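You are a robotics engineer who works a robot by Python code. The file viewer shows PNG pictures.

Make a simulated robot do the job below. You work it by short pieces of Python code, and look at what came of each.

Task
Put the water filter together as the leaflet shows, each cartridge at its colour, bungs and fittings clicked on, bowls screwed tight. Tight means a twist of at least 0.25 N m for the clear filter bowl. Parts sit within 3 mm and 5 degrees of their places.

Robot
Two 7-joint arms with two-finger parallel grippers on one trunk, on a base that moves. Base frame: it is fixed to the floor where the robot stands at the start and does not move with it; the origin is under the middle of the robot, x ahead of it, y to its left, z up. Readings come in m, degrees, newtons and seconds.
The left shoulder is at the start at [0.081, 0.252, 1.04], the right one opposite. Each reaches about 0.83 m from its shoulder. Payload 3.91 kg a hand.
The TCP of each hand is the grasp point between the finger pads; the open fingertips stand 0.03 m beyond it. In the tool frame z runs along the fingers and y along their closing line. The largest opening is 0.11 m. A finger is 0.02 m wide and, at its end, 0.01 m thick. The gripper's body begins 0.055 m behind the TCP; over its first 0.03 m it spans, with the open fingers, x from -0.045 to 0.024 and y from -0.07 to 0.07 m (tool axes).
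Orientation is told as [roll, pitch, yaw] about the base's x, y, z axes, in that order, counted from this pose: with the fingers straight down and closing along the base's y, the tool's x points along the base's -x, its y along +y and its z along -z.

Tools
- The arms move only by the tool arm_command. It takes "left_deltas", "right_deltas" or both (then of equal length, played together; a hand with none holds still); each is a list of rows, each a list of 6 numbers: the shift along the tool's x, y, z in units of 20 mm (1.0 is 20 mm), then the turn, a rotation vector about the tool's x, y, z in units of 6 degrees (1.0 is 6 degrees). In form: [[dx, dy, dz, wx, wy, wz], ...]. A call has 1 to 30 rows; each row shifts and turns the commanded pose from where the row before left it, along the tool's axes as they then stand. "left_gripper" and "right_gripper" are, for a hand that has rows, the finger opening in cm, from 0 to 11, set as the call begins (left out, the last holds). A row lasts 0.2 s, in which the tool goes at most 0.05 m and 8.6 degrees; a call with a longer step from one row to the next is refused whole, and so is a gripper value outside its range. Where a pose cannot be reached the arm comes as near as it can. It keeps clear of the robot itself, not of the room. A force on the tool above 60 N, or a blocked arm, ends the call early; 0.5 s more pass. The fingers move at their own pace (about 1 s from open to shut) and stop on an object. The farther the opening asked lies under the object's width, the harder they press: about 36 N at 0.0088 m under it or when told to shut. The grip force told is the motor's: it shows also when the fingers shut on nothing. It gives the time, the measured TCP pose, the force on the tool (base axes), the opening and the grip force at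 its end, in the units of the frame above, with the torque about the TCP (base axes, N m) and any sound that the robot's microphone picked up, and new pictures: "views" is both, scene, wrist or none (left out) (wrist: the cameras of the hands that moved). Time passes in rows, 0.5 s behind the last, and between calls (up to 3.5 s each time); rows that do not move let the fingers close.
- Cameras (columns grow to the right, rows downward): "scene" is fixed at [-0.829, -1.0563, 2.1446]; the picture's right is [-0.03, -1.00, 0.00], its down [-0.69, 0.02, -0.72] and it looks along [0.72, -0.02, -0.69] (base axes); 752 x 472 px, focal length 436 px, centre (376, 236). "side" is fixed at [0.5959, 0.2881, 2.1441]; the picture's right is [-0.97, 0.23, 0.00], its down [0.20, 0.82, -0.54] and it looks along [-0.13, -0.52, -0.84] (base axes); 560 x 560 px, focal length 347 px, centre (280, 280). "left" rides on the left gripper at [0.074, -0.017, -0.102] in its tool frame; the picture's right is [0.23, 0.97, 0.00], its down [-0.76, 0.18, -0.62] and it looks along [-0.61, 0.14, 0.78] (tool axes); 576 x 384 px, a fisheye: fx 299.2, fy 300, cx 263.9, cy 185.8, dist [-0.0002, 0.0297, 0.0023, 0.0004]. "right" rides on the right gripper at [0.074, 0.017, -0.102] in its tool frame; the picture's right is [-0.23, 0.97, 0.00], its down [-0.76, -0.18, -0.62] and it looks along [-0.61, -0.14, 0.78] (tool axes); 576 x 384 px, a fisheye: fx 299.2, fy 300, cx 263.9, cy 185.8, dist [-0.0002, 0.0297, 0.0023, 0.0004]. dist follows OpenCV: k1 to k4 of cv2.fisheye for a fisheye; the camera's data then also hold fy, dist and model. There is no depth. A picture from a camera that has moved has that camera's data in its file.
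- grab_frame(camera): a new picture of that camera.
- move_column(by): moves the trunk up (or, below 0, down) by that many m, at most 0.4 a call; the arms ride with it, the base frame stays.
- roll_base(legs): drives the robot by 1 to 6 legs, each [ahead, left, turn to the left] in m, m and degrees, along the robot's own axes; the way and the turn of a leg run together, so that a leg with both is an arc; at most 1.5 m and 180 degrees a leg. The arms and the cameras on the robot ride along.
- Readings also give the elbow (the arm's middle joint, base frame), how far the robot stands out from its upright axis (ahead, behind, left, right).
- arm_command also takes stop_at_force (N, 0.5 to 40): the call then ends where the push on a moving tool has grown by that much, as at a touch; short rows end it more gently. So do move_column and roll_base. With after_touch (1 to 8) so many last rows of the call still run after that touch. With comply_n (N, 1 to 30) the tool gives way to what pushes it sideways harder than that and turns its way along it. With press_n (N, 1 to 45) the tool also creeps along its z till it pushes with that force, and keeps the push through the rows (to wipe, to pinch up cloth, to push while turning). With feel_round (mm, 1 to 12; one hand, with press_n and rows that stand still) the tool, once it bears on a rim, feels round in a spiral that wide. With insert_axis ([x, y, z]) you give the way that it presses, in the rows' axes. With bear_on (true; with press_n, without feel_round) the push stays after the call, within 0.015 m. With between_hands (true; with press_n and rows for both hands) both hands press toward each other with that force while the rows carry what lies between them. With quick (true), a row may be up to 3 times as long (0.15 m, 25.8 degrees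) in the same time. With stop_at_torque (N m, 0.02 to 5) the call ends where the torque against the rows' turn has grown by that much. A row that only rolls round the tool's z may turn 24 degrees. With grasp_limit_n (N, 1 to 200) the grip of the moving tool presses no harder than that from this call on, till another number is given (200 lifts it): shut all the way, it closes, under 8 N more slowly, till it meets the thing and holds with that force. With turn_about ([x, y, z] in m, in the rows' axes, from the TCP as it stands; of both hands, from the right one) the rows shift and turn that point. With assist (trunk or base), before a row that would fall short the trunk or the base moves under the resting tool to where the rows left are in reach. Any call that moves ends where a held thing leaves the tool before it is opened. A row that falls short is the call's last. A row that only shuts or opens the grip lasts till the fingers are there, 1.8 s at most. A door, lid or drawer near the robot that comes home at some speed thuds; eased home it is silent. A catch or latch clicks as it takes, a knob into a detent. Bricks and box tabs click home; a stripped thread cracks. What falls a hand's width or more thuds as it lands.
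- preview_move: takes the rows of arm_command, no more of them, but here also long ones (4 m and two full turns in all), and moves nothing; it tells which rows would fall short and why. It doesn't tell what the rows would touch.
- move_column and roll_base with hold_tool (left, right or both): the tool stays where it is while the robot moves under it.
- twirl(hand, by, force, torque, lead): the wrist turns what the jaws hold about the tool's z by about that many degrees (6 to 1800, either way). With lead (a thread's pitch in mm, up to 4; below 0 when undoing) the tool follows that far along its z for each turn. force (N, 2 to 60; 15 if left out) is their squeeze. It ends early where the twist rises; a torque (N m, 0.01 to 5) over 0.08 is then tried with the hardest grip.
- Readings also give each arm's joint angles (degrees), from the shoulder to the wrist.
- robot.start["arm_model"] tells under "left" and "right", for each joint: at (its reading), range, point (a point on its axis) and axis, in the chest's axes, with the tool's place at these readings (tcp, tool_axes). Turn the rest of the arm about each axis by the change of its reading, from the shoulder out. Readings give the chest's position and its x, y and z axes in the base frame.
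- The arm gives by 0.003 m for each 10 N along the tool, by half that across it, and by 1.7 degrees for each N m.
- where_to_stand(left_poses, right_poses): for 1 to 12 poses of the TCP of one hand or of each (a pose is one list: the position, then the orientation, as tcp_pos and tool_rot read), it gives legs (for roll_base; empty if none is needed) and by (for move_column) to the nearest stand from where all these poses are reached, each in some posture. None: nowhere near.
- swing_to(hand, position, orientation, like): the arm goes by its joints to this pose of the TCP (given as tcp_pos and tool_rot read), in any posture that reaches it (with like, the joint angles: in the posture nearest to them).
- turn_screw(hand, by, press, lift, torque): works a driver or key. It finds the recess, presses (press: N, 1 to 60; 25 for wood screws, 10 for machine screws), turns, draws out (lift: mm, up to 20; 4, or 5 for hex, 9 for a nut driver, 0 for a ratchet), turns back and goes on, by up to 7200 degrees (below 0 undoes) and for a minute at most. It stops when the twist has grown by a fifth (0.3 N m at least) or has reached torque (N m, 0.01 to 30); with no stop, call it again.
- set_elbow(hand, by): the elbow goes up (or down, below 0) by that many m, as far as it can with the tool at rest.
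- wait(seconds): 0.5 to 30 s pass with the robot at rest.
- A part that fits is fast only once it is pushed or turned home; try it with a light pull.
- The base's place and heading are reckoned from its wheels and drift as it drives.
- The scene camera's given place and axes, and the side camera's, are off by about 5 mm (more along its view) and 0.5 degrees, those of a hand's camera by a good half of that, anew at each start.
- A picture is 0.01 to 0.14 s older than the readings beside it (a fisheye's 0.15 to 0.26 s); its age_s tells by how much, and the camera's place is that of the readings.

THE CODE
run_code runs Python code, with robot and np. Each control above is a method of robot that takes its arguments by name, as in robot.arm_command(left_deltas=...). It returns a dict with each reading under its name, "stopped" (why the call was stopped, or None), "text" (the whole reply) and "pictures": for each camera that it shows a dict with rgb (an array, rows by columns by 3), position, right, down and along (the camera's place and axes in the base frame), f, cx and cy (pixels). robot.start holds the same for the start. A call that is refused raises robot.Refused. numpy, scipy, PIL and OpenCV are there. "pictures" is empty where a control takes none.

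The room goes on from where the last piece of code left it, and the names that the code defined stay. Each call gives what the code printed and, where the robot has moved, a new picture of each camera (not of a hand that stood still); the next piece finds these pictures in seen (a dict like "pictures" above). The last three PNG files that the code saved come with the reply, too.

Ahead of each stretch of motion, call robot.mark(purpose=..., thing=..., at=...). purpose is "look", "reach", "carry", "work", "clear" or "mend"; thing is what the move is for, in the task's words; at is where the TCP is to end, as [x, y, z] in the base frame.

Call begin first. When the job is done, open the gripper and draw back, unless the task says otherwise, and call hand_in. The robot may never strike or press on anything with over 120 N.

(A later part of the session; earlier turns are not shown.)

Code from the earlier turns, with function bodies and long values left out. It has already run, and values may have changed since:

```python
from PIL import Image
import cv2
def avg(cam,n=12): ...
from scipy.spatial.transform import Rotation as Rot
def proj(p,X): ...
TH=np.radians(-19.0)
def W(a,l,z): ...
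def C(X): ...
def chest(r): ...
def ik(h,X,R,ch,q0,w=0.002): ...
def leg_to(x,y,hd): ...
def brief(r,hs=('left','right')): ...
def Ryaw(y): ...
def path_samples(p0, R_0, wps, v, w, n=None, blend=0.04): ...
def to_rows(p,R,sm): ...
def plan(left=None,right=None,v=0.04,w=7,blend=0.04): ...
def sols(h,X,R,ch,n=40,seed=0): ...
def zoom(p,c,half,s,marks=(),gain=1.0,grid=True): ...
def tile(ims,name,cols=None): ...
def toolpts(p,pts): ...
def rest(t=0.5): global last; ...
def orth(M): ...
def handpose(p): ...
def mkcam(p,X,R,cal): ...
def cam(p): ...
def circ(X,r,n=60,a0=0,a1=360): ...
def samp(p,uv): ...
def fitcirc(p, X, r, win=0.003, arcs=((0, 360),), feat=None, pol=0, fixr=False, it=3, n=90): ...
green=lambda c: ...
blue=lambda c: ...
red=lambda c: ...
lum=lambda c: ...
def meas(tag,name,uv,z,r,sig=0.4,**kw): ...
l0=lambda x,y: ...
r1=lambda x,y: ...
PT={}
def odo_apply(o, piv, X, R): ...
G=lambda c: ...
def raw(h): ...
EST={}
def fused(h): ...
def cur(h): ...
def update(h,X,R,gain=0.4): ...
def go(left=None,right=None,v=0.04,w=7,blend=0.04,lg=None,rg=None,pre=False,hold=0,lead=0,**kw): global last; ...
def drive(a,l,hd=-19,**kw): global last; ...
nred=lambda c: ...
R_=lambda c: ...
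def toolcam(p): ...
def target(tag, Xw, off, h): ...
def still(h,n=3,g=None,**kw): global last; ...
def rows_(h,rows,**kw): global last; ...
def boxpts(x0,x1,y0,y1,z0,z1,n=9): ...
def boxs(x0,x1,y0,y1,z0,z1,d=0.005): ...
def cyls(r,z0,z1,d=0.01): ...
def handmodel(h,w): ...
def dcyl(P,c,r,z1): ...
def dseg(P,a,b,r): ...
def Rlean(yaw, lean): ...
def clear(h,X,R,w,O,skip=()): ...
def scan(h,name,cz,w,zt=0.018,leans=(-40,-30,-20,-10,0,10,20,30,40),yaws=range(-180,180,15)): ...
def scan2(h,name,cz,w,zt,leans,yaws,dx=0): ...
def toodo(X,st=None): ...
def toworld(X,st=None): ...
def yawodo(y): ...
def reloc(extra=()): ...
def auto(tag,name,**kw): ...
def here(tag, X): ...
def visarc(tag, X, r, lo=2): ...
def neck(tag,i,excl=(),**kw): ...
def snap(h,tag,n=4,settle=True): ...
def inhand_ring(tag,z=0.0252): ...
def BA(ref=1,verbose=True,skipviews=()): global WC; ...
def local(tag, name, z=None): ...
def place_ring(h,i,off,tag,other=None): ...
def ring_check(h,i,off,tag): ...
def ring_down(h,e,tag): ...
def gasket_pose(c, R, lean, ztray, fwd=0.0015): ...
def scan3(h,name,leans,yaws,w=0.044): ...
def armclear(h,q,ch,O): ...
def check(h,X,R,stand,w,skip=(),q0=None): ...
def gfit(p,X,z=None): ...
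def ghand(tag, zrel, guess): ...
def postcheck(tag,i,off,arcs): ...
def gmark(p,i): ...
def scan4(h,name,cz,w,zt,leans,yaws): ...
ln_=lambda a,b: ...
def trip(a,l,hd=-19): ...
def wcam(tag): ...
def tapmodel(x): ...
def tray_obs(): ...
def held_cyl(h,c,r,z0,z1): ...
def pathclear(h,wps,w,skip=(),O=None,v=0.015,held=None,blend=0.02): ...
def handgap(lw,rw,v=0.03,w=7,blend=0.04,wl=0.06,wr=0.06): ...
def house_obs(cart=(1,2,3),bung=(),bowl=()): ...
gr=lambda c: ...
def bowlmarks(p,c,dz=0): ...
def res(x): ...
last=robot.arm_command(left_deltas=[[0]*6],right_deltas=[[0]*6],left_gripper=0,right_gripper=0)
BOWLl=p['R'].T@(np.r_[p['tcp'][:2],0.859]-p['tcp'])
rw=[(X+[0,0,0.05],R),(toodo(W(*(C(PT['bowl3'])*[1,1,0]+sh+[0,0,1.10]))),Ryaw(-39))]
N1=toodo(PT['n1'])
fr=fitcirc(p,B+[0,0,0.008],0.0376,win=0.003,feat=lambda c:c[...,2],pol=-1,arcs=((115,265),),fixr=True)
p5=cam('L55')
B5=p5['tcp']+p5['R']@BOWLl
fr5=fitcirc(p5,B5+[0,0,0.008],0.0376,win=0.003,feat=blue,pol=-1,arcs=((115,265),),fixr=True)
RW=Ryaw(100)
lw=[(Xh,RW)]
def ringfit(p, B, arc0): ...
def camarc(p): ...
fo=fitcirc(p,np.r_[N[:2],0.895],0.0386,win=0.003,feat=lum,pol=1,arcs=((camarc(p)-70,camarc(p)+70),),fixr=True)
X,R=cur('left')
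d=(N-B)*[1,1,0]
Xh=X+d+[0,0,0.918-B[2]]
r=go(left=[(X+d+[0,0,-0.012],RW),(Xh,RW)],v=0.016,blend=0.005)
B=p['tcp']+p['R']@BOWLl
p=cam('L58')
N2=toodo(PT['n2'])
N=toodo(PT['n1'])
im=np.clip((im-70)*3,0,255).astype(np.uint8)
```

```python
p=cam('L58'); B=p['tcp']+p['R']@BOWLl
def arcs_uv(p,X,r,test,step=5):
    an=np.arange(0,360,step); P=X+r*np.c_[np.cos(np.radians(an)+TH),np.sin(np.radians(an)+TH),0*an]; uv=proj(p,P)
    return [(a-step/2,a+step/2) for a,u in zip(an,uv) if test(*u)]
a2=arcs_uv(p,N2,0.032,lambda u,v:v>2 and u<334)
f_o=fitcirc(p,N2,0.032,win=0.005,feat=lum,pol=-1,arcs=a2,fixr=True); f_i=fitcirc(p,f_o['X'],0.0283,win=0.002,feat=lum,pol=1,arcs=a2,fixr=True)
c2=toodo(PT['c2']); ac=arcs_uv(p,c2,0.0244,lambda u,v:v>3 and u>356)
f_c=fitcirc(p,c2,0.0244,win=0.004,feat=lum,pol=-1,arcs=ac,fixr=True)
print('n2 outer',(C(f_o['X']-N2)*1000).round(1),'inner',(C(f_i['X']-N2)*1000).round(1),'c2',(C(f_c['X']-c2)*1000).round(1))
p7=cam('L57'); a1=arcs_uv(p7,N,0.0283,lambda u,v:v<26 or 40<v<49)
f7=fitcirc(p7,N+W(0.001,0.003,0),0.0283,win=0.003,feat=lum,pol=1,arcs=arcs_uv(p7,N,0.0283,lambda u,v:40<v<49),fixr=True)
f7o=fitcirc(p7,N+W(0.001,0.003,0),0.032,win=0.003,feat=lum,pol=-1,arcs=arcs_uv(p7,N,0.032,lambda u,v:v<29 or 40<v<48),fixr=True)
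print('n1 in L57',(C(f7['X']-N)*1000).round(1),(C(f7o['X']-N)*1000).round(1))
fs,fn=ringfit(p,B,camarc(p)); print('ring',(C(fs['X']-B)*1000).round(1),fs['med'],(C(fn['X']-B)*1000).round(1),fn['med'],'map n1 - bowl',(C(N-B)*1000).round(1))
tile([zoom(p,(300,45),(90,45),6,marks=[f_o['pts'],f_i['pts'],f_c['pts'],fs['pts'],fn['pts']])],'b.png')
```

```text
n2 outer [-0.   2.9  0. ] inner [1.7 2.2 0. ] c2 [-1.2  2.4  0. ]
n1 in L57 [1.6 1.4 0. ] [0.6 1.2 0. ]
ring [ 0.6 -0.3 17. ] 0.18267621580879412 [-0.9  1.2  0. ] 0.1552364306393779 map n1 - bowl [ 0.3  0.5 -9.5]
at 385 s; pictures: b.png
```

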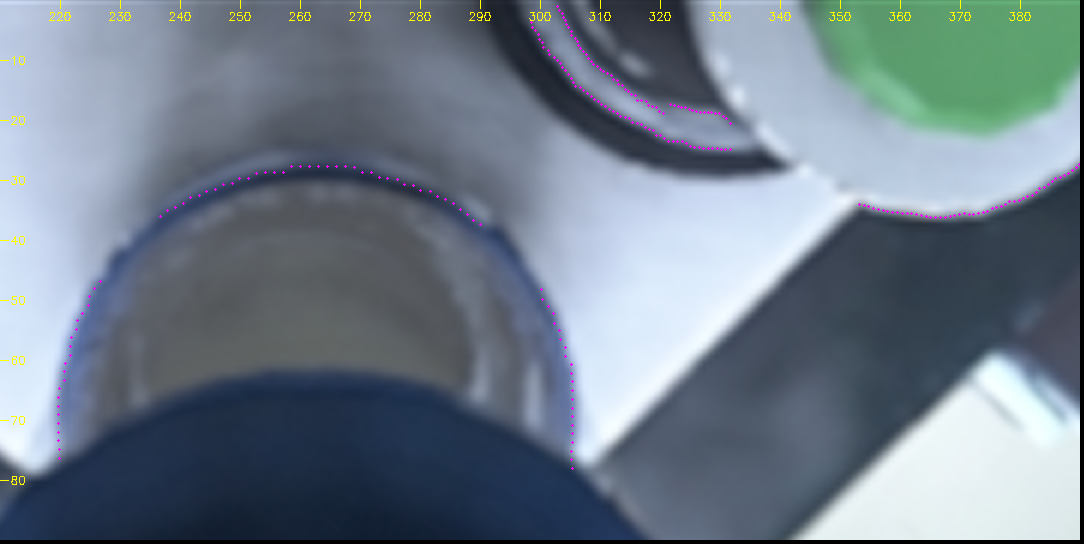

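```python
X,R=cur('left'); X1=X+W(0.0012,0.0024,-0.004); X2=X1+[0,0,-0.019]
robot.mark(purpose='carry',thing='clear filter bowl',at=[float(x) for x in X2+[0,0,0.005]])
r=go(left=[(X1,RW),(X2,RW)],v=0.0025,blend=0.002,stop_at_force=5)
p=snap('left','L59'); B=p['tcp']+p['R']@BOWLl; print('foot',C(B))
tile([zoom(p,(262,55),(62,50),8,marks=[proj(p,circ(B,0.0376,50))])],'b.png')
```

```text
t 387.3 stopped: stopped in row 7 (left hand): the force on the tool changed by as much as was asked; the commanded pose now lies on the row's line, as far along as the tool got base [0.2946, 0.0476, -16.6] chest z 1.2037
  left C [0.6072 0.407  1.0801] rot [-0.1, -0.1, 100.2] F [0.7, -0.3, -1.6] T [-0.01, -0.03, 0.01] w 0.0385 gf 36.0 q [137.0, 60.2, -105.7, 131.3, -75.0, 87.5, 5.6]
  * left joints allow a turn about the tool's z of [180.0, -170.0]
  * stops so far 2
  * stopped in row 7 (left hand) the force on the tool changed by as much as was asked; the commanded pose now lies on the row's line, as far along as the tool got
  err left [ 0.2 -0.8 14.3] mm [ 0.09 -0.13  0.18]
foot [0.6072 0.4076 0.9088]
at 388 s; pictures: scene, left, side, b.png
```

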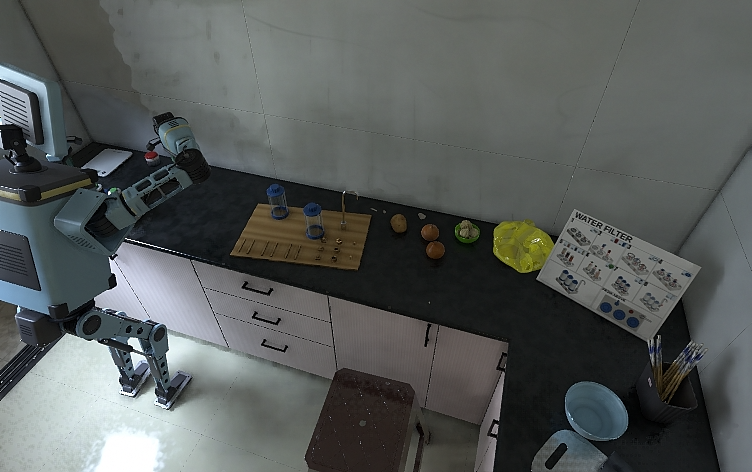

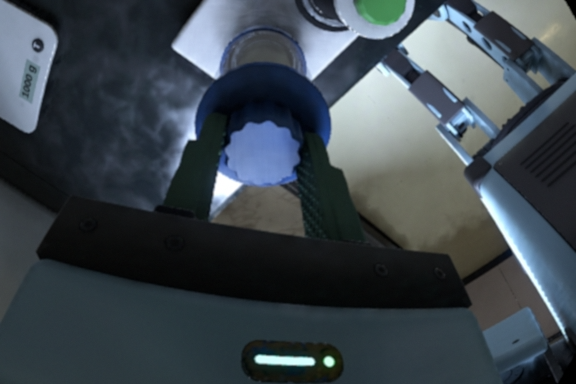

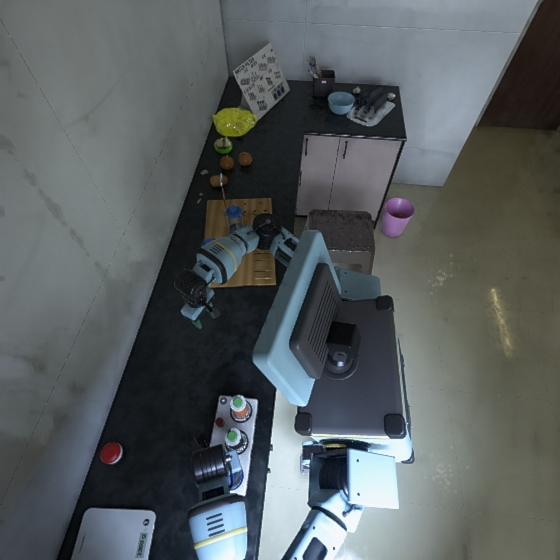

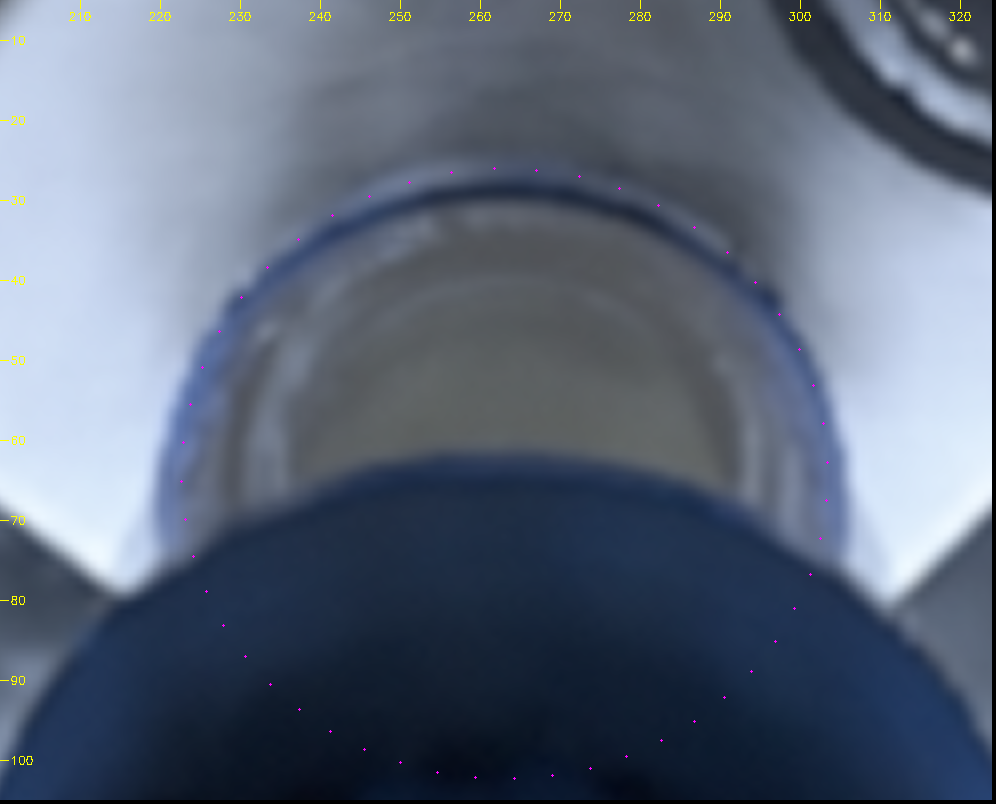

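```python
p=cam('L59'); B=p['tcp']+p['R']@BOWLl
im=zoom(p,(262,55),(50,35),10,grid=False).astype(float); im=np.clip((im-65)*3.2,0,255).astype(np.uint8); im2=im.copy()
for r_,z in((0.032,0.908),(0.0283,0.908)):
    for u,v in proj(p,circ(np.r_[B[:2],z],r_,60)): cv2.circle(im2,(int((u-212)*10),int((v-20)*10)),2,(255,0,255),-1)
tile([im,im2],'c.png',cols=1)
a2=arcs_uv(p,N2,0.032,lambda u,v:v>2 and u<338)
f_o=fitcirc(p,N2+W(0.001,0.0025,0),0.032,win=0.003,feat=lum,pol=-1,arcs=a2,fixr=True); f_i=fitcirc(p,f_o['X'],0.0283,win=0.002,feat=lum,pol=1,arcs=a2,fixr=True)
print('n1 from n2 - bowl',(C(f_o['X']-N2+N-B)*1000).round(1),(C(f_i['X']-N2+N-B)*1000).round(1))
```

```text
n1 from n2 - bowl [-0.6  1.1 -0.8] [-0.3  0.1 -0.8]
at 388 s; pictures: c.png
```

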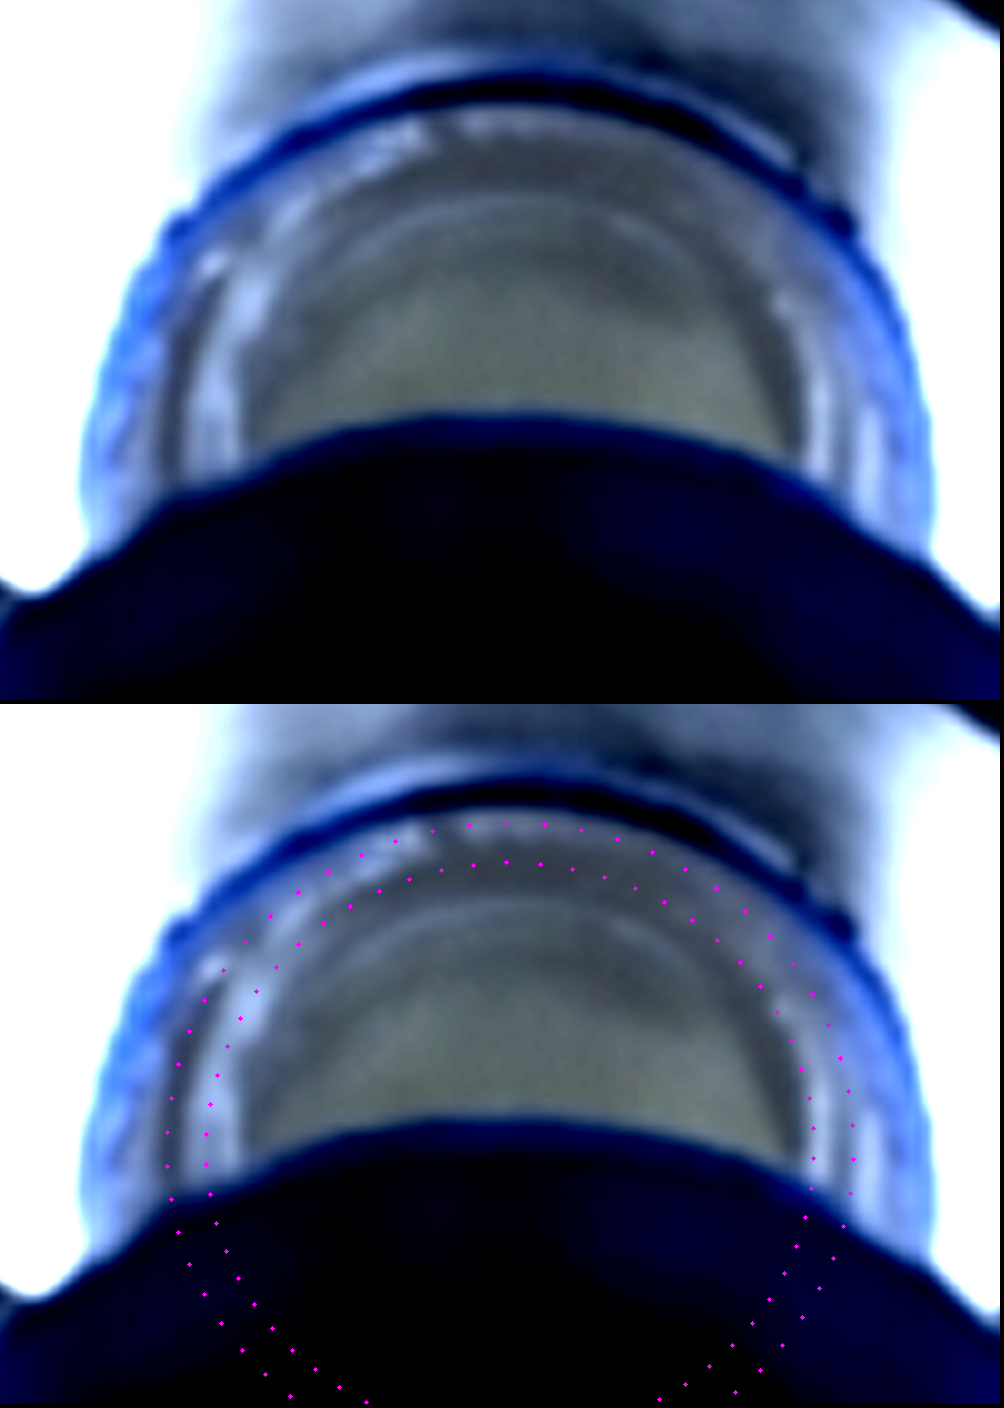

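```python
robot.mark(purpose='work',thing='clear filter bowl',at=[float(x) for x in cur('left')[0]-[0,0,0.004]])
r=rows_('left',[[0]*6]*2,press_n=8,feel_round=3)
print(r['text'][:400])
p=snap('left','L60'); B=p['tcp']+p['R']@BOWLl; print('foot',C(B))
tile([zoom(p,(262,55),(62,50),8,marks=[proj(p,circ(B,0.0376,50))])],'b.png')
```

```text
t 395.9 stopped: stopped in row 2 (left hand): it sank and bears again, or is held from two sides; the commanded pose is now the measured one base [0.2946, 0.0475, -16.6] chest z 1.2036
  left C [0.6056 0.4068 1.0768] rot [-0.1, -0.1, 100.1] F [0.3, 3.2, -2.9] T [0.03, -0.01, 0.0] w 0.0385 gf 36.2 q [135.6, 60.5, -104.5, 132.0, -75.7, 87.8, 6.1]
  * left_mean force [0.09, 1.05, 5.75]
  * right_mean force [0.0, 0.0, -0.07]
  * left joints allow a turn about the tool's z of [180.0, -170.0]
  * the left tool went since the first touch [-0.0029, 0.0004, -0.003]
  * stops so far 2
  * stopped in row 2 (left hand) it sank and bears again, or is held from two sides; the commanded pose is now the measured one
time_s: 395.9
left_tcp_pos: [0.7051, 0.1875, 1.0768]
left_tool_rot: [-0.1, -0.1, 100.1]
left_contact_force: [0.3, 3.2, -2.9]
left_mean force: [0.09, 1.05, 5.75]
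left_torque: [0.03, -0.01, 0.0]
left_grip_width: 0.0385
left_grip_force: 36.2
left_joint angles: [135.6, 60.5, -104.5, 132.0, -75.7, 87.8, 6.1]
left_elbow: [0.6527, 0.4891, 1.2696]
right_tcp_pos: [0.7177, -0.2851, 1.1004]
right_tool_rot: [
foot [0.6045 0.4076 0.9068]
at 396 s; pictures: scene, left, side, b.png
```

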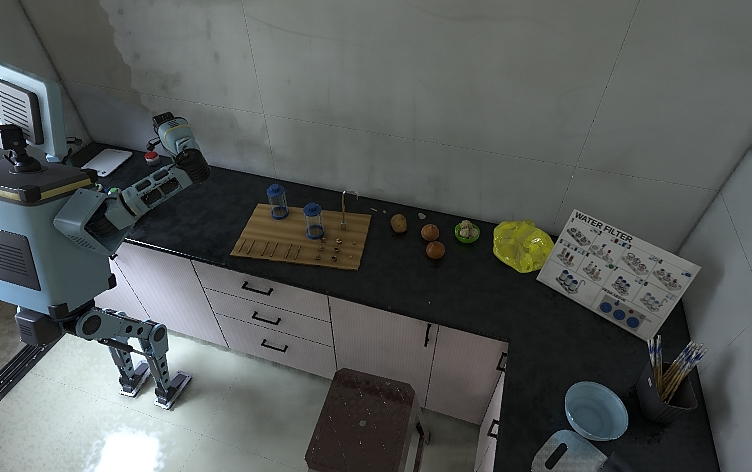

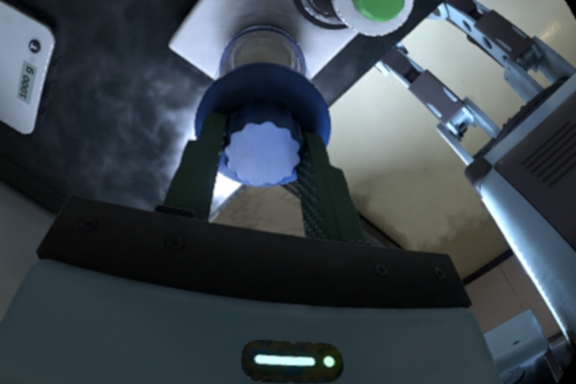

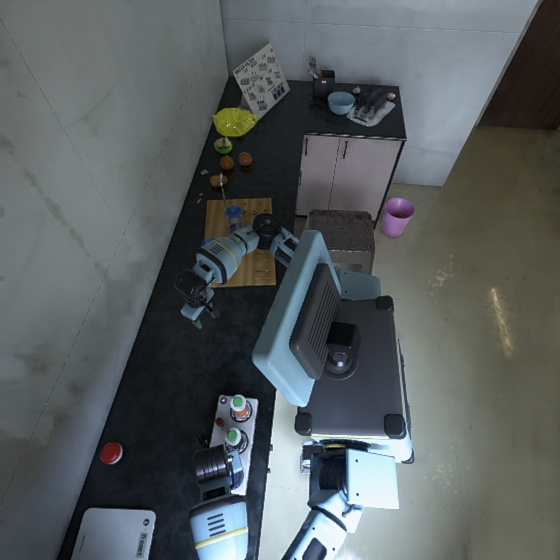

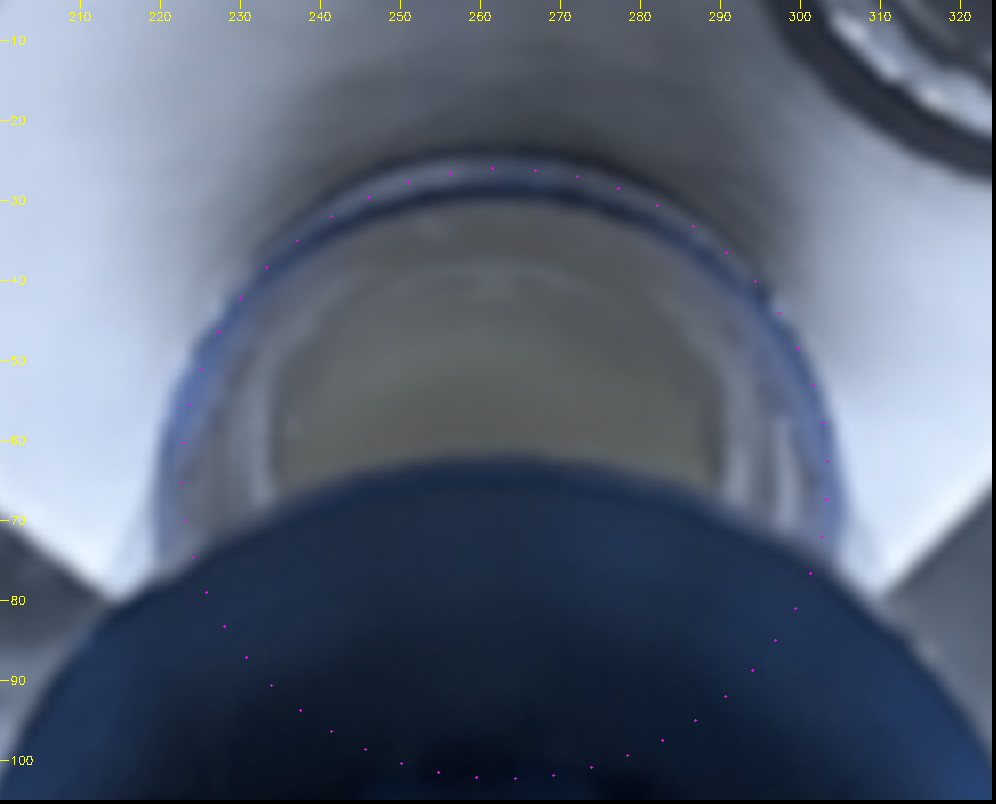

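```python
z0=cam('L60')['tcp'][2]
r=rows_('left',[[0,0,0,0,0,3.0]]*9+[[0]*6]*2,press_n=6,stop_at_torque=0.2)
p=snap('left','L61'); B=p['tcp']+p['R']@BOWLl; print('foot',C(B),'sank',z0-p['tcp'][2]); print(last['left_contact_force'],last['left_mean force'],last['left_torque'])
tile([zoom(p,(262,55),(62,50),8,marks=[proj(p,circ(B,0.0376,50))])],'b.png')
```

```text
t 398.9 stopped: None base [0.2946, 0.0476, -16.6] chest z 1.2038
  left C [0.6053 0.4046 1.0755] rot [-0.1, -0.1, -62.1] F [0.5, 2.8, 6.1] T [-0.24, 0.13, 0.07] w 0.0385 gf 36.0 q [120.3, 61.2, -87.7, 131.7, -78.6, 95.1, -154.4]
  * left_mean force [0.13, 1.0, 3.13]
  * right_mean force [-0.04, -0.08, -0.29]
  * left joints allow a turn about the tool's z of [20.0, -330.0]
  * stops so far 2
foot [0.6055 0.4052 0.9045] sank 0.002269465407172877
[-0.2, 1.5, 5.5] [0.38, 1.64, 5.72] [-0.19, 0.1, 0.04]
at 399 s; pictures: scene, left, side, b.png
```

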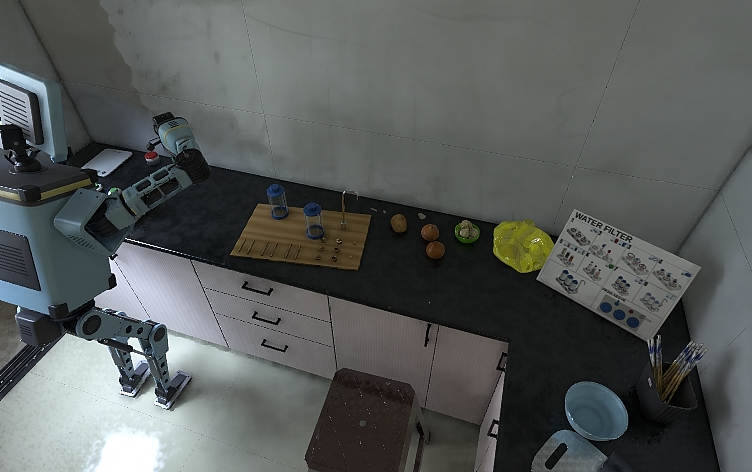

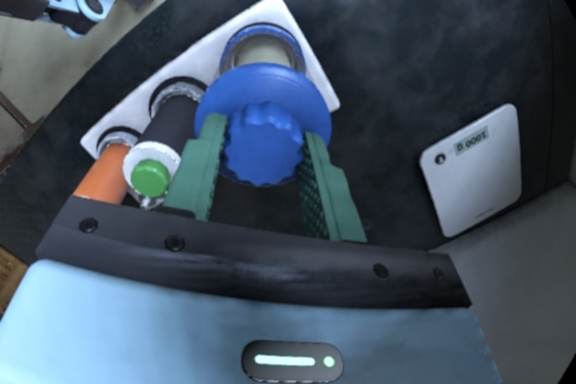

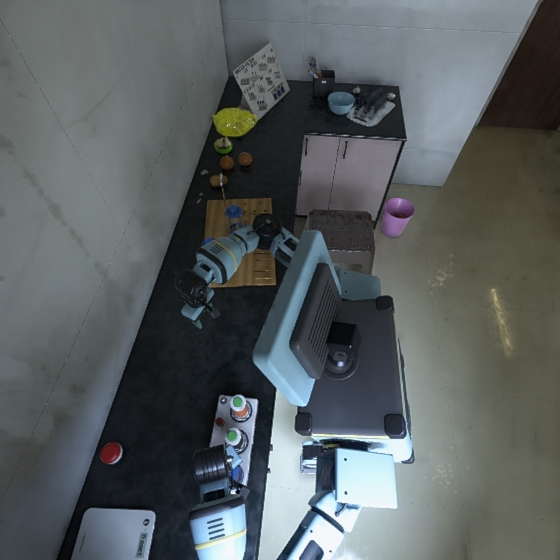

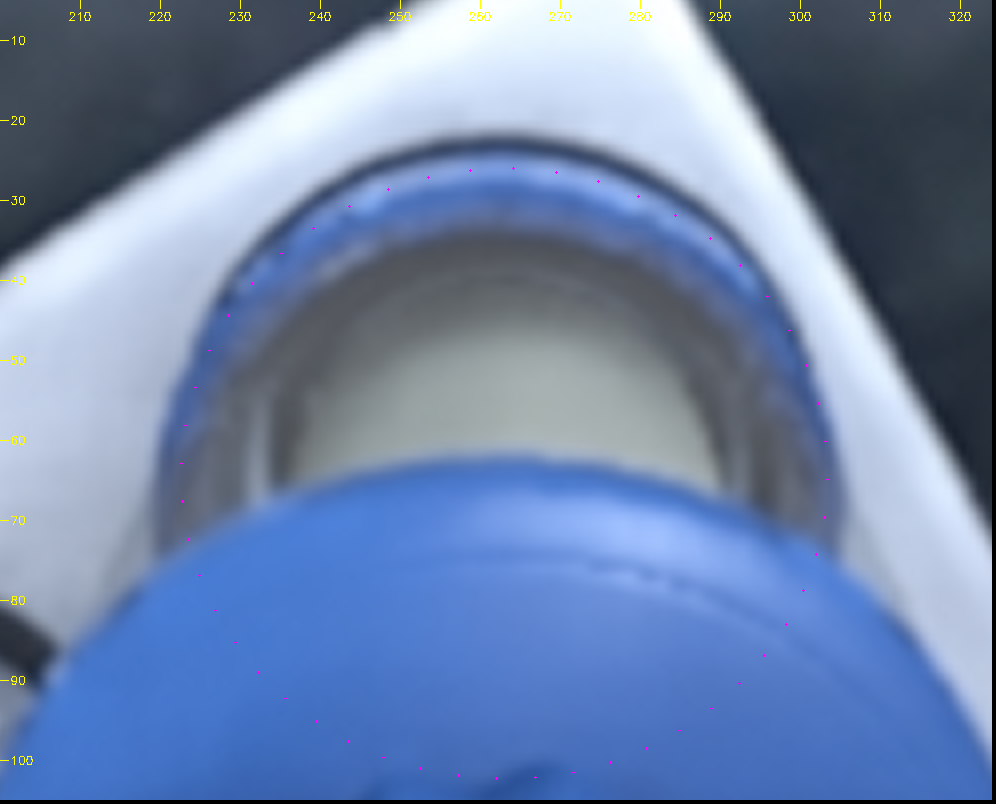

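```python
r=rows_('left',[[0,0,-0.14,0,0,0]])
z0=last['left_tcp_pos'][2]
last=robot.twirl(hand='left',by=720,force=20,lead=3.5); EST.pop('left',None); brief(last,['left'])
p=snap('left','L62'); print('tcp',C(p['tcp']),'sank',z0-p['tcp'][2])
c=np.r_[p['tcp'][:2],0]; off=p['tcp'][2]-1.0293
tile([zoom(p,(262,105),(90,90),5,marks=[proj(p,circ(c+[0,0,z+off],r_,n)) for z,r_,n in((1.015,0.018,24),(0.9885,0.0372,50),(0.859,0.0376,50))])],'b.png')
```

```text
t 399.9 stopped: None base [0.2946, 0.0476, -16.6] chest z 1.2036
  left C [0.6053 0.4046 1.0756] rot [-0.1, -0.1, -62.2] F [0.9, -0.3, -3.3] T [0.05, 0.01, 0.0] w 0.0385 gf 36.7 q [120.4, 61.3, -87.6, 131.8, -78.5, 95.1, -154.4]
  * left joints allow a turn about the tool's z of [20.0, -330.0]
  * stops so far 2
t 447.6 stopped: None base [0.2946, 0.0476, -16.6] chest z 1.2037
  left C [0.605  0.4061 1.0694] rot [-0.7, -0.5, -62.5] F [-0.1, -0.1, -0.2] T [0.01, 0.0, -0.01] w 0.0591 gf 0.0 q [85.2, 54.0, -48.0, 131.9, -86.1, 114.8, -152.6]
  * left_mean force [-0.09, -0.05, 0.01]
  * right_mean force [-0.11, -0.07, -0.09]
  * stops so far 2
  * fingers rolled 720.0
  * strokes 5
tcp [0.6056 0.4059 1.0694] sank 0.006185154054078934
at 448 s; pictures: scene, left, side, b.png
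```

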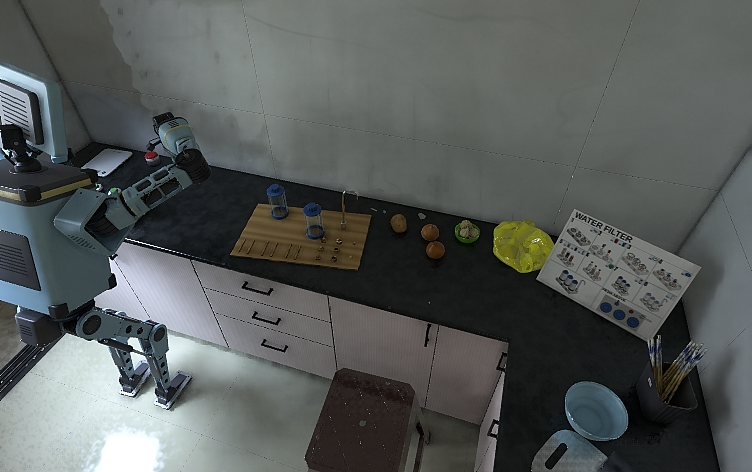

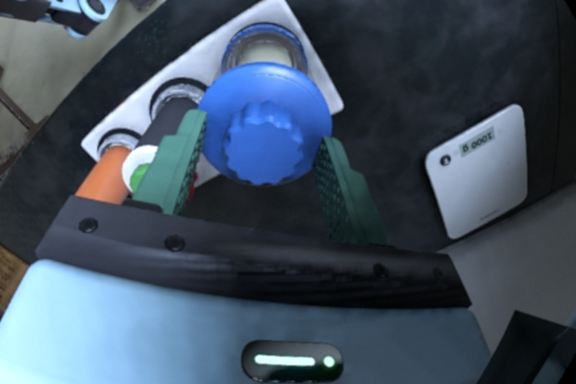

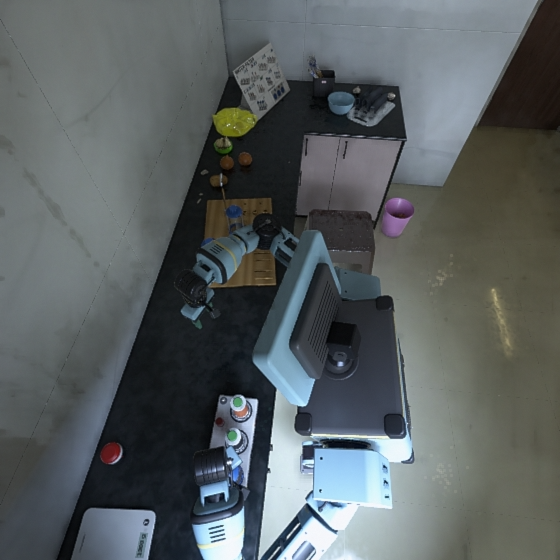

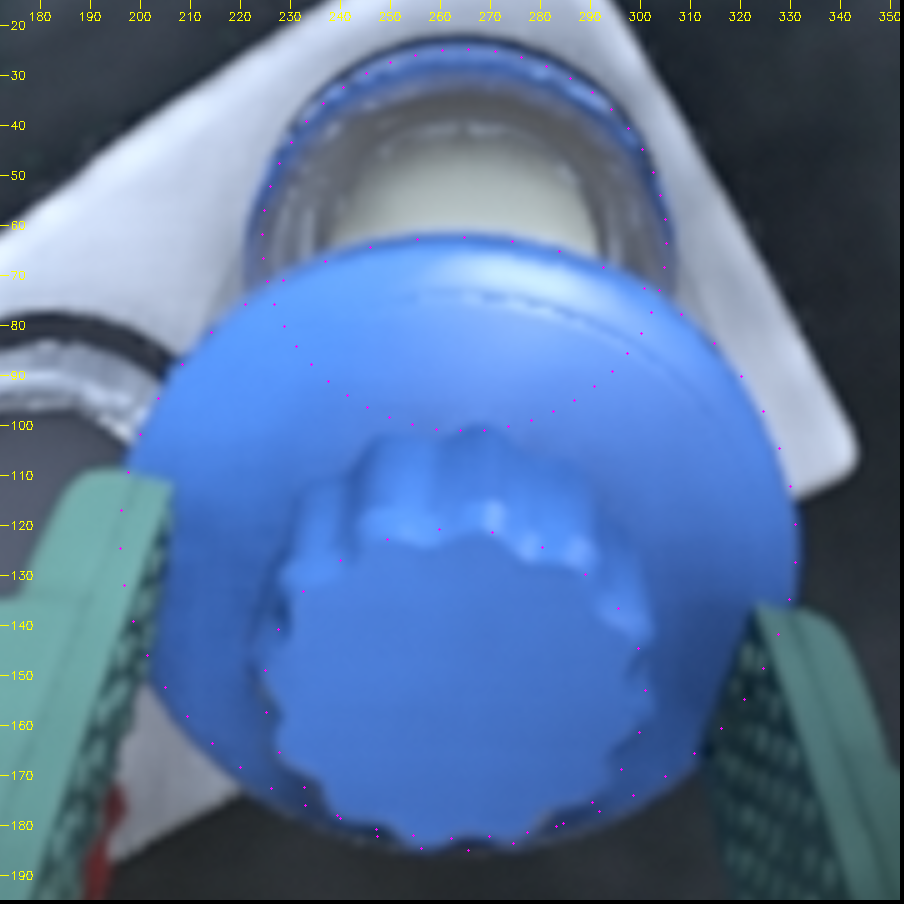

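```python
print(last['left_elbow'],C(last['left_elbow']))
X,R=cur('left'); yaw=last['left_tool_rot'][2]
fix=Rot.from_matrix(R.T@Ryaw(yaw)).as_rotvec()/np.radians(6); print(fix)
rows=[[0,0,0,0,0,-4.0]]*6+[[0,0,0,*map(float,fix*[-1,-1,0])]]+[[0,0,0,0,0,-4.0]]*6
print(robot.preview_move(left_deltas=[[0,0,0,0,0,-4.0]]*12)['text'])
def capfit(p,guess,z):
    a=camarc(p); f=fitcirc(p,np.r_[guess[:2],z],0.0372,win=0.003,feat=lambda c:(c[...,2]-c[...,0]),pol=-1,arcs=((a-70,a+70),(a+160,a+205)),n=180); return f
f=capfit(p,p['tcp'],0.9885+off); print('cap - tcp',(C(f['X']-p['tcp'])*1000).round(1),f['r'],f['med'])
for t in('L55','L61'):
    pp=cam(t); f=capfit(pp,pp['tcp'],0.9885+pp['tcp'][2]-1.0293); print(t,(C(f['X']-pp['tcp'])*1000).round(1),f['r'],f['med'])
```

```text
[0.6751, 0.4651, 1.1271] [0.4869 0.6596 1.1271]
[-0.1043  0.0733 -0.0063]
every row is in reach
cap - tcp [ -0.4  -0.  -40.8] 0.03729759752602114 0.24507149381025606
L55 [  1.1   0.6 -40.8] 0.038001187606303874 0.1678166819905763
L61 [ -0.6   0.2 -40.8] 0.036916748814589825 0.1842767900393158
at 448 s; pictures: scene, side
```

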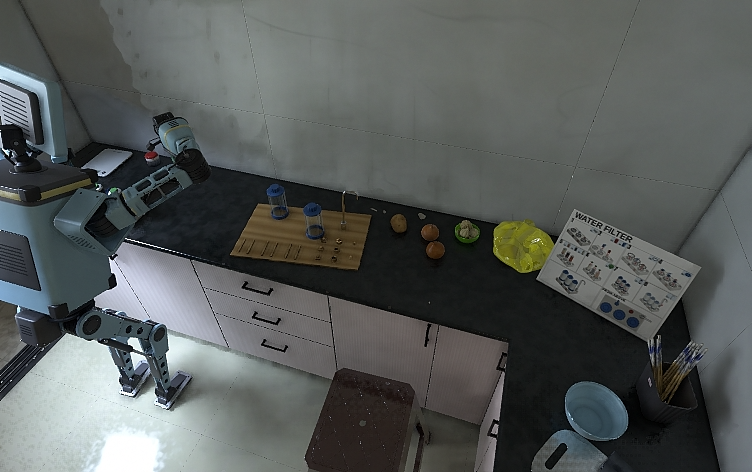

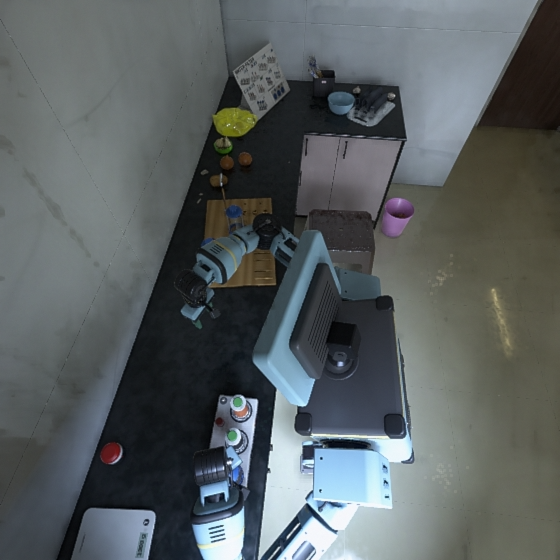

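```python
robot.mark(purpose='work',thing='clear filter bowl',at=[float(x) for x in cur('left')[0]])
last=robot.set_elbow(hand='left',by=0.09); EST.pop('left',None); brief(last,['left']); print(C(last['left_elbow']))
X,R=cur('left'); yaw=last['left_tool_rot'][2]
fix=Rot.from_matrix(R.T@Ryaw(yaw)).as_rotvec()/np.radians(6); print(fix)
rows=([[0,0,0,float(fix[0]),float(fix[1]),-1.0]] if np.linalg.norm(fix[:2])>0.06 else [])+[[0,0,0,0,0,-4.0]]*11
r=rows_('left',rows); print(C(last['left_elbow']))
p=snap('left','L63'); off=p['tcp'][2]-1.0293
f=capfit(p,p['tcp'],0.9885+off); print('cap - tcp',(C(f['X']-p['tcp'])*1000).round(1),f['r'],f['med'])
c=np.r_[p['tcp'][:2],0]
tile([zoom(p,(262,105),(90,90),5,marks=[proj(p,circ(c+[0,0,z+off],r_,n)) for z,r_,n in((1.015,0.018,24),(0.9885,0.0372,50),(0.859,0.0376,50))])],'b.png')
```

```text
t 449.6 stopped: None base [0.2946, 0.0476, -16.6] chest z 1.2018
  left C [0.6049 0.406  1.0695] rot [-0.6, -0.5, -62.5] F [-0.2, 0.0, -0.2] T [0.02, 0.01, -0.01] w 0.0591 gf 0.0 q [116.3, 61.6, -83.2, 132.0, -79.4, 96.4, -154.8]
  * stops so far 2
[0.4672 0.6813 1.2159]
[-0.0935  0.0713 -0.0074]
t 452.4 stopped: None base [0.2946, 0.0476, -16.6] chest z 1.2067
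  left C [0.6049 0.4062 1.0698] rot [-0.1, 0.0, -152.3] F [0.1, 0.2, -0.2] T [-0.03, -0.02, 0.01] w 0.0591 gf 0.2 q [124.4, 61.1, -94.4, 131.8, -79.0, 91.8, 114.9]
  * left joints allow a turn about the tool's z of [280.0, -60.0]
  * stops so far 2
[0.4649 0.6791 1.2448]
cap - tcp [ -3.2  -0.9 -40.8] 0.03816124794048309 0.26128356434788197
at 453 s; pictures: scene, left, side, b.png
```

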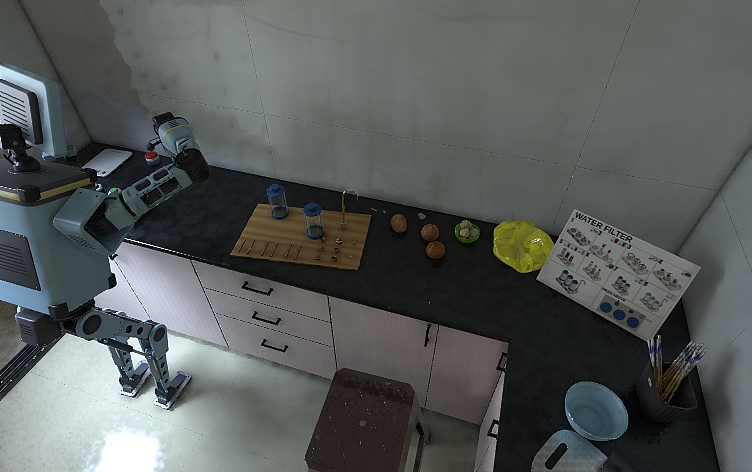

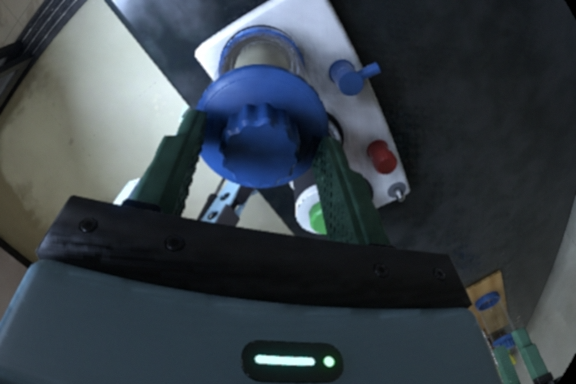

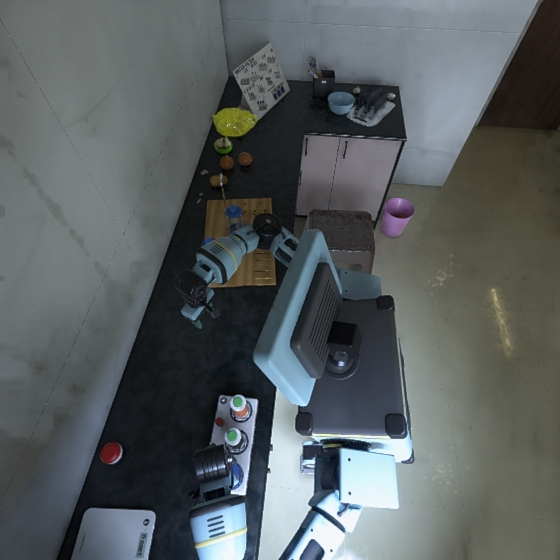

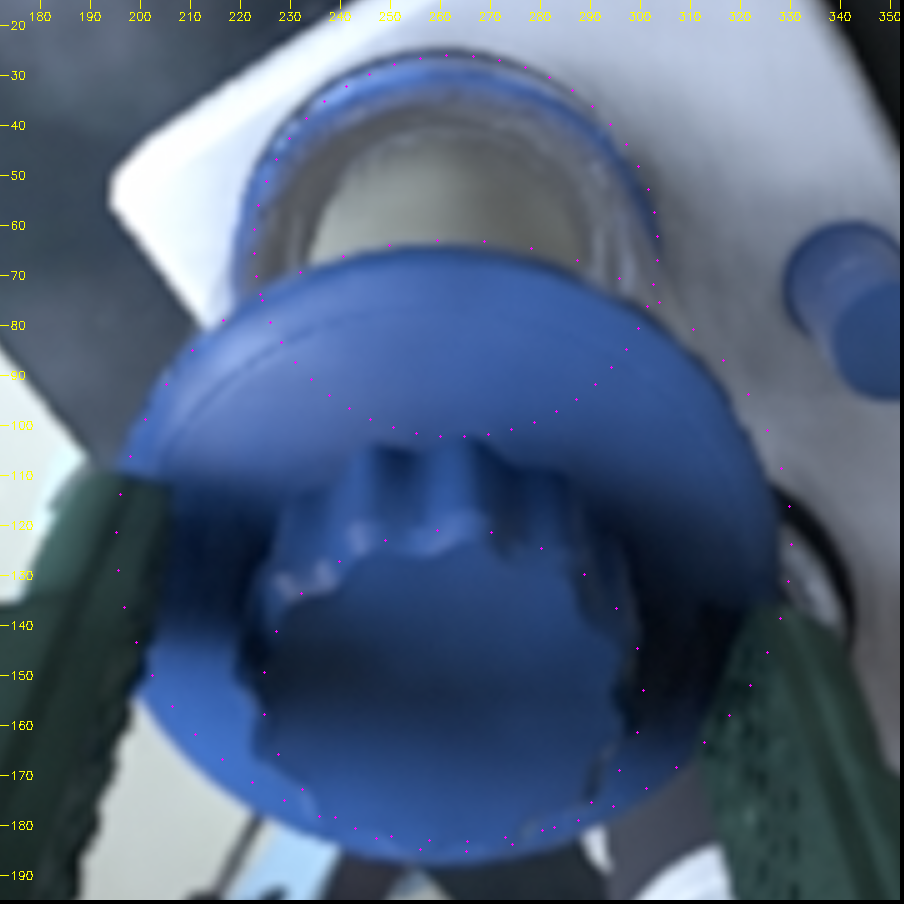

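```python
a=camarc(p); f=fitcirc(p,np.r_[p['tcp'][:2],0.9885+off],0.0372,win=0.003,feat=lambda c:(c[...,2]-c[...,0]),pol=-1,arcs=((a-70,a+70),(a+160,a+205)),n=180,fixr=True)
d=(f['X']-p['tcp'])*[1,1,0]; print((C(d)*1000).round(1))
d=np.clip(d,-0.002,0.002)*0.85; dt=p['R'].T@d/0.02
r=rows_('left',[[float(dt[0]),float(dt[1]),0,0,0,0]]+[[0]*6]*4,left_gripper=0)
side0=avg('side',3)
def turn(h,deg,step,lead=3.5,**kw):
    n=int(round(deg/step)); y0=last[h+'_tool_rot'][2]; z0=last[h+'_tcp_pos'][2]
    r=rows_(h,[[0,0,lead*step/360/20,0,0,step/6]]*n,**kw)
    print('  turned',round((y0-r[h+'_tool_rot'][2])%360,1),'sank',round(z0-r[h+'_tcp_pos'][2],4)); return r
r=turn('left',180,6,stop_at_torque=0.12)
rest(0.5); print(last['left_mean force'],last['left_torque'])
```

```text
[-2.4 -0.1 -0. ]
t 453.9 stopped: None base [0.2946, 0.0476, -16.6] chest z 1.2052
  left C [0.6048 0.407  1.0683] rot [-0.1, 0.1, -152.5] F [-0.1, -0.6, -0.2] T [-0.03, -0.06, 0.01] w 0.0386 gf 35.9 q [124.4, 61.3, -94.1, 132.2, -78.9, 91.8, 114.9]
  * left_mean force [0.87, -1.54, -0.04]
  * right_mean force [0.01, -0.01, 0.13]
  * left joints allow a turn about the tool's z of [280.0, -60.0]
  * stops so far 2
t 460.3 stopped: None base [0.2946, 0.0476, -16.6] chest z 1.2039
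  left C [0.6073 0.4064 1.0657] rot [-0.1, 0.0, 27.5] F [5.8, -0.4, 5.2] T [0.09, 0.07, 0.02] w 0.0386 gf 35.8 q [117.8, 61.6, -86.1, 132.2, -80.1, 95.3, -64.7]
  * left joints allow a turn about the tool's z of [100.0, -240.0]
  * stops so far 2
  turned 180.0 sank 0.0026
[5.64, 0.58, 5.23] [0.08, 0.04, 0.03]
at 461 s; pictures: scene, left, side
```

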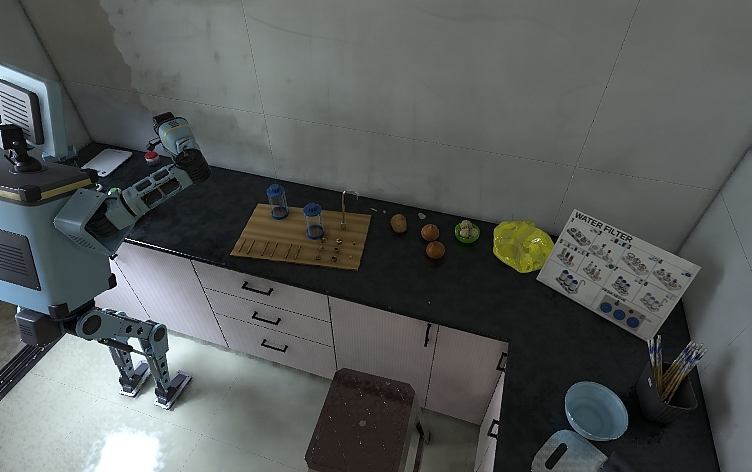

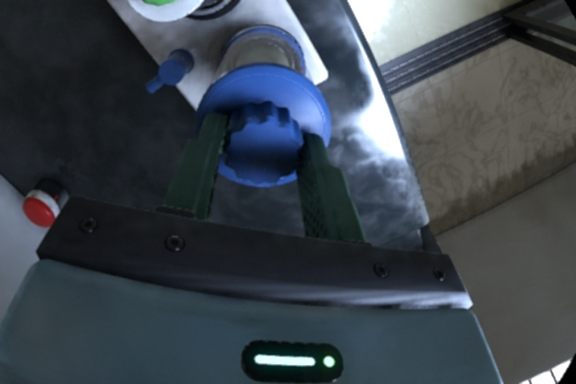

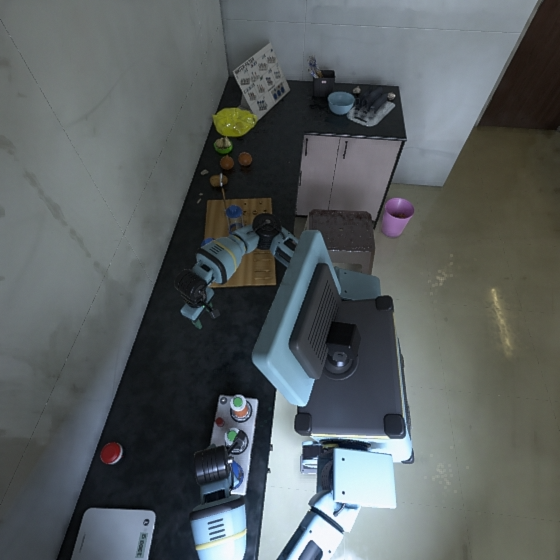

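```python
def relief(h,kxy=6.0,kz=2.8,keep=1.5):
    F=np.array(last.get(h+'_mean force',last[h+'_contact_force'])); R=raw(h)[1]
    d=np.array([F[0]/kxy,F[1]/kxy,(F[2]-keep)/kz])*0.001; return [float(x) for x in R.T@d/0.02]
def turn(h,deg,step,lead=3.0,rel=None,**kw):
    n=int(round(deg/step)); y0=last[h+'_tool_rot'][2]; z0=last[h+'_tcp_pos'][2]
    rows=[[0,0,lead*step/360/20,0,0,step/6] for _ in range(n)]
    if rel is not None: rows[0]=[rel[0],rel[1],rel[2]+rows[0][2],0,0,min(step,8)/6]
    r=rows_(h,rows,**kw)
    print('  turned',round((y0-r[h+'_tool_rot'][2])%360,1),'sank',round(z0-r[h+'_tcp_pos'][2],4)); return r
r=turn('left',90,6,rel=relief('left'),stop_at_torque=0.12)
rest(0.5); print(last['left_mean force'],last['left_torque'])
```

```text
t 462.2 stopped: stopped in row 6 (left hand): the torque grew by the amount asked; the commanded pose is now the measured one base [0.2945, 0.0476, -16.6] chest z 1.2018
  left C [0.6075 0.4062 1.0655] rot [0.0, -0.1, 3.7] F [1.1, 0.5, 0.3] T [-0.06, -0.01, -0.5] w 0.0386 gf 36.5 q [118.6, 61.5, -86.1, 132.2, -79.6, 95.5, -88.4]
  * left joints allow a turn about the tool's z of [80.0, -260.0]
  * stops so far 2
  * stopped in row 6 (left hand) the torque grew by the amount asked; the commanded pose is now the measured one
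  turned 23.8 sank 0.0002
[0.55, 0.11, 0.05] [0.0, -0.06, -0.46]
at 463 s; pictures: scene, left, side
```

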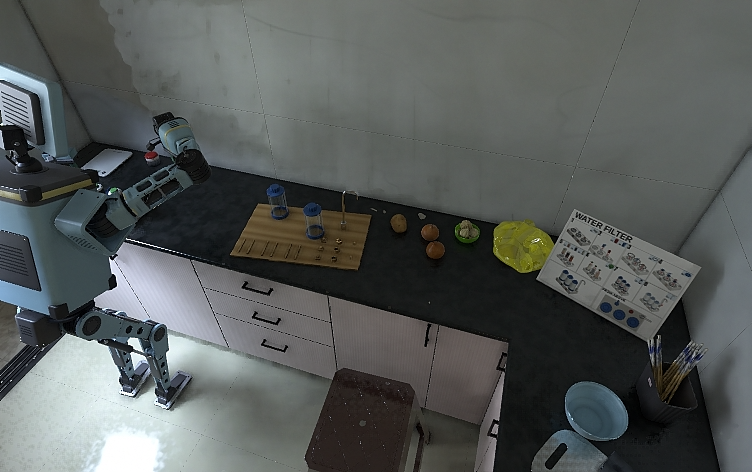

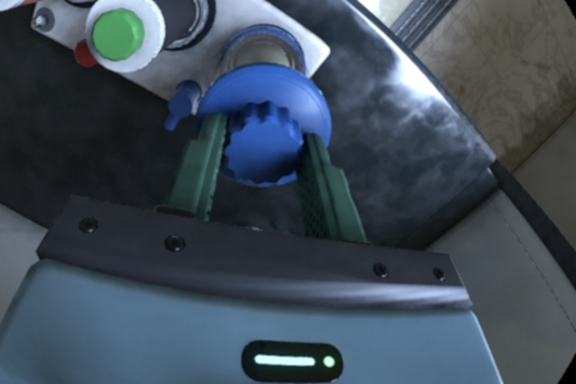

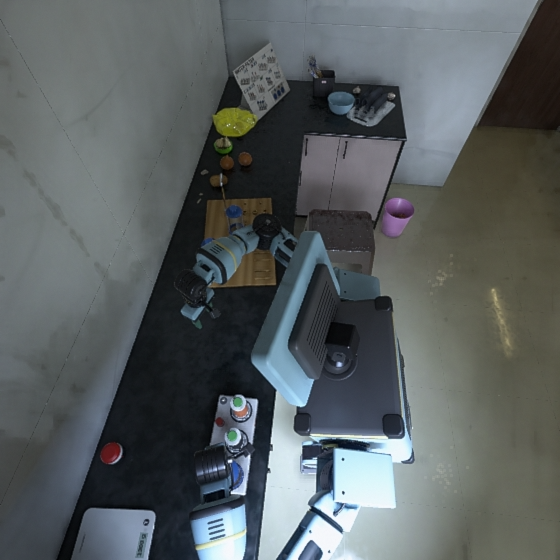

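```python
side1=avg('side',3)
tile([zoom(side0,(235,440),(40,62),6),zoom(side1,(235,440),(40,62),6)],'b.png')
a=cv2.cvtColor(side0['rgb'],cv2.COLOR_RGB2GRAY).astype(np.float32); b=cv2.cvtColor(side1['rgb'],cv2.COLOR_RGB2GRAY).astype(np.float32)
print(cv2.phaseCorrelate(a[388:428,212:264],b[388:428,212:264]))
p=snap('left','L64',settle=False)
tile([zoom(p,(130,60),(110,60),4.5,marks=[proj(p,circ(toodo(PT['c2'])+W(0,0.0015,0),0.0244,40)),proj(p,circ(toodo(PT['sgrey'])+W(0,0.0015,0),0.0132,20)),proj(p,circ(toodo(PT['n2'])+W(0,0.0015,0),0.032,40))])],'c.png')
```

```text
((-0.14595478996675482, -0.03400686475601589), 0.9846351991097132)
at 463 s; pictures: b.png, c.png
```

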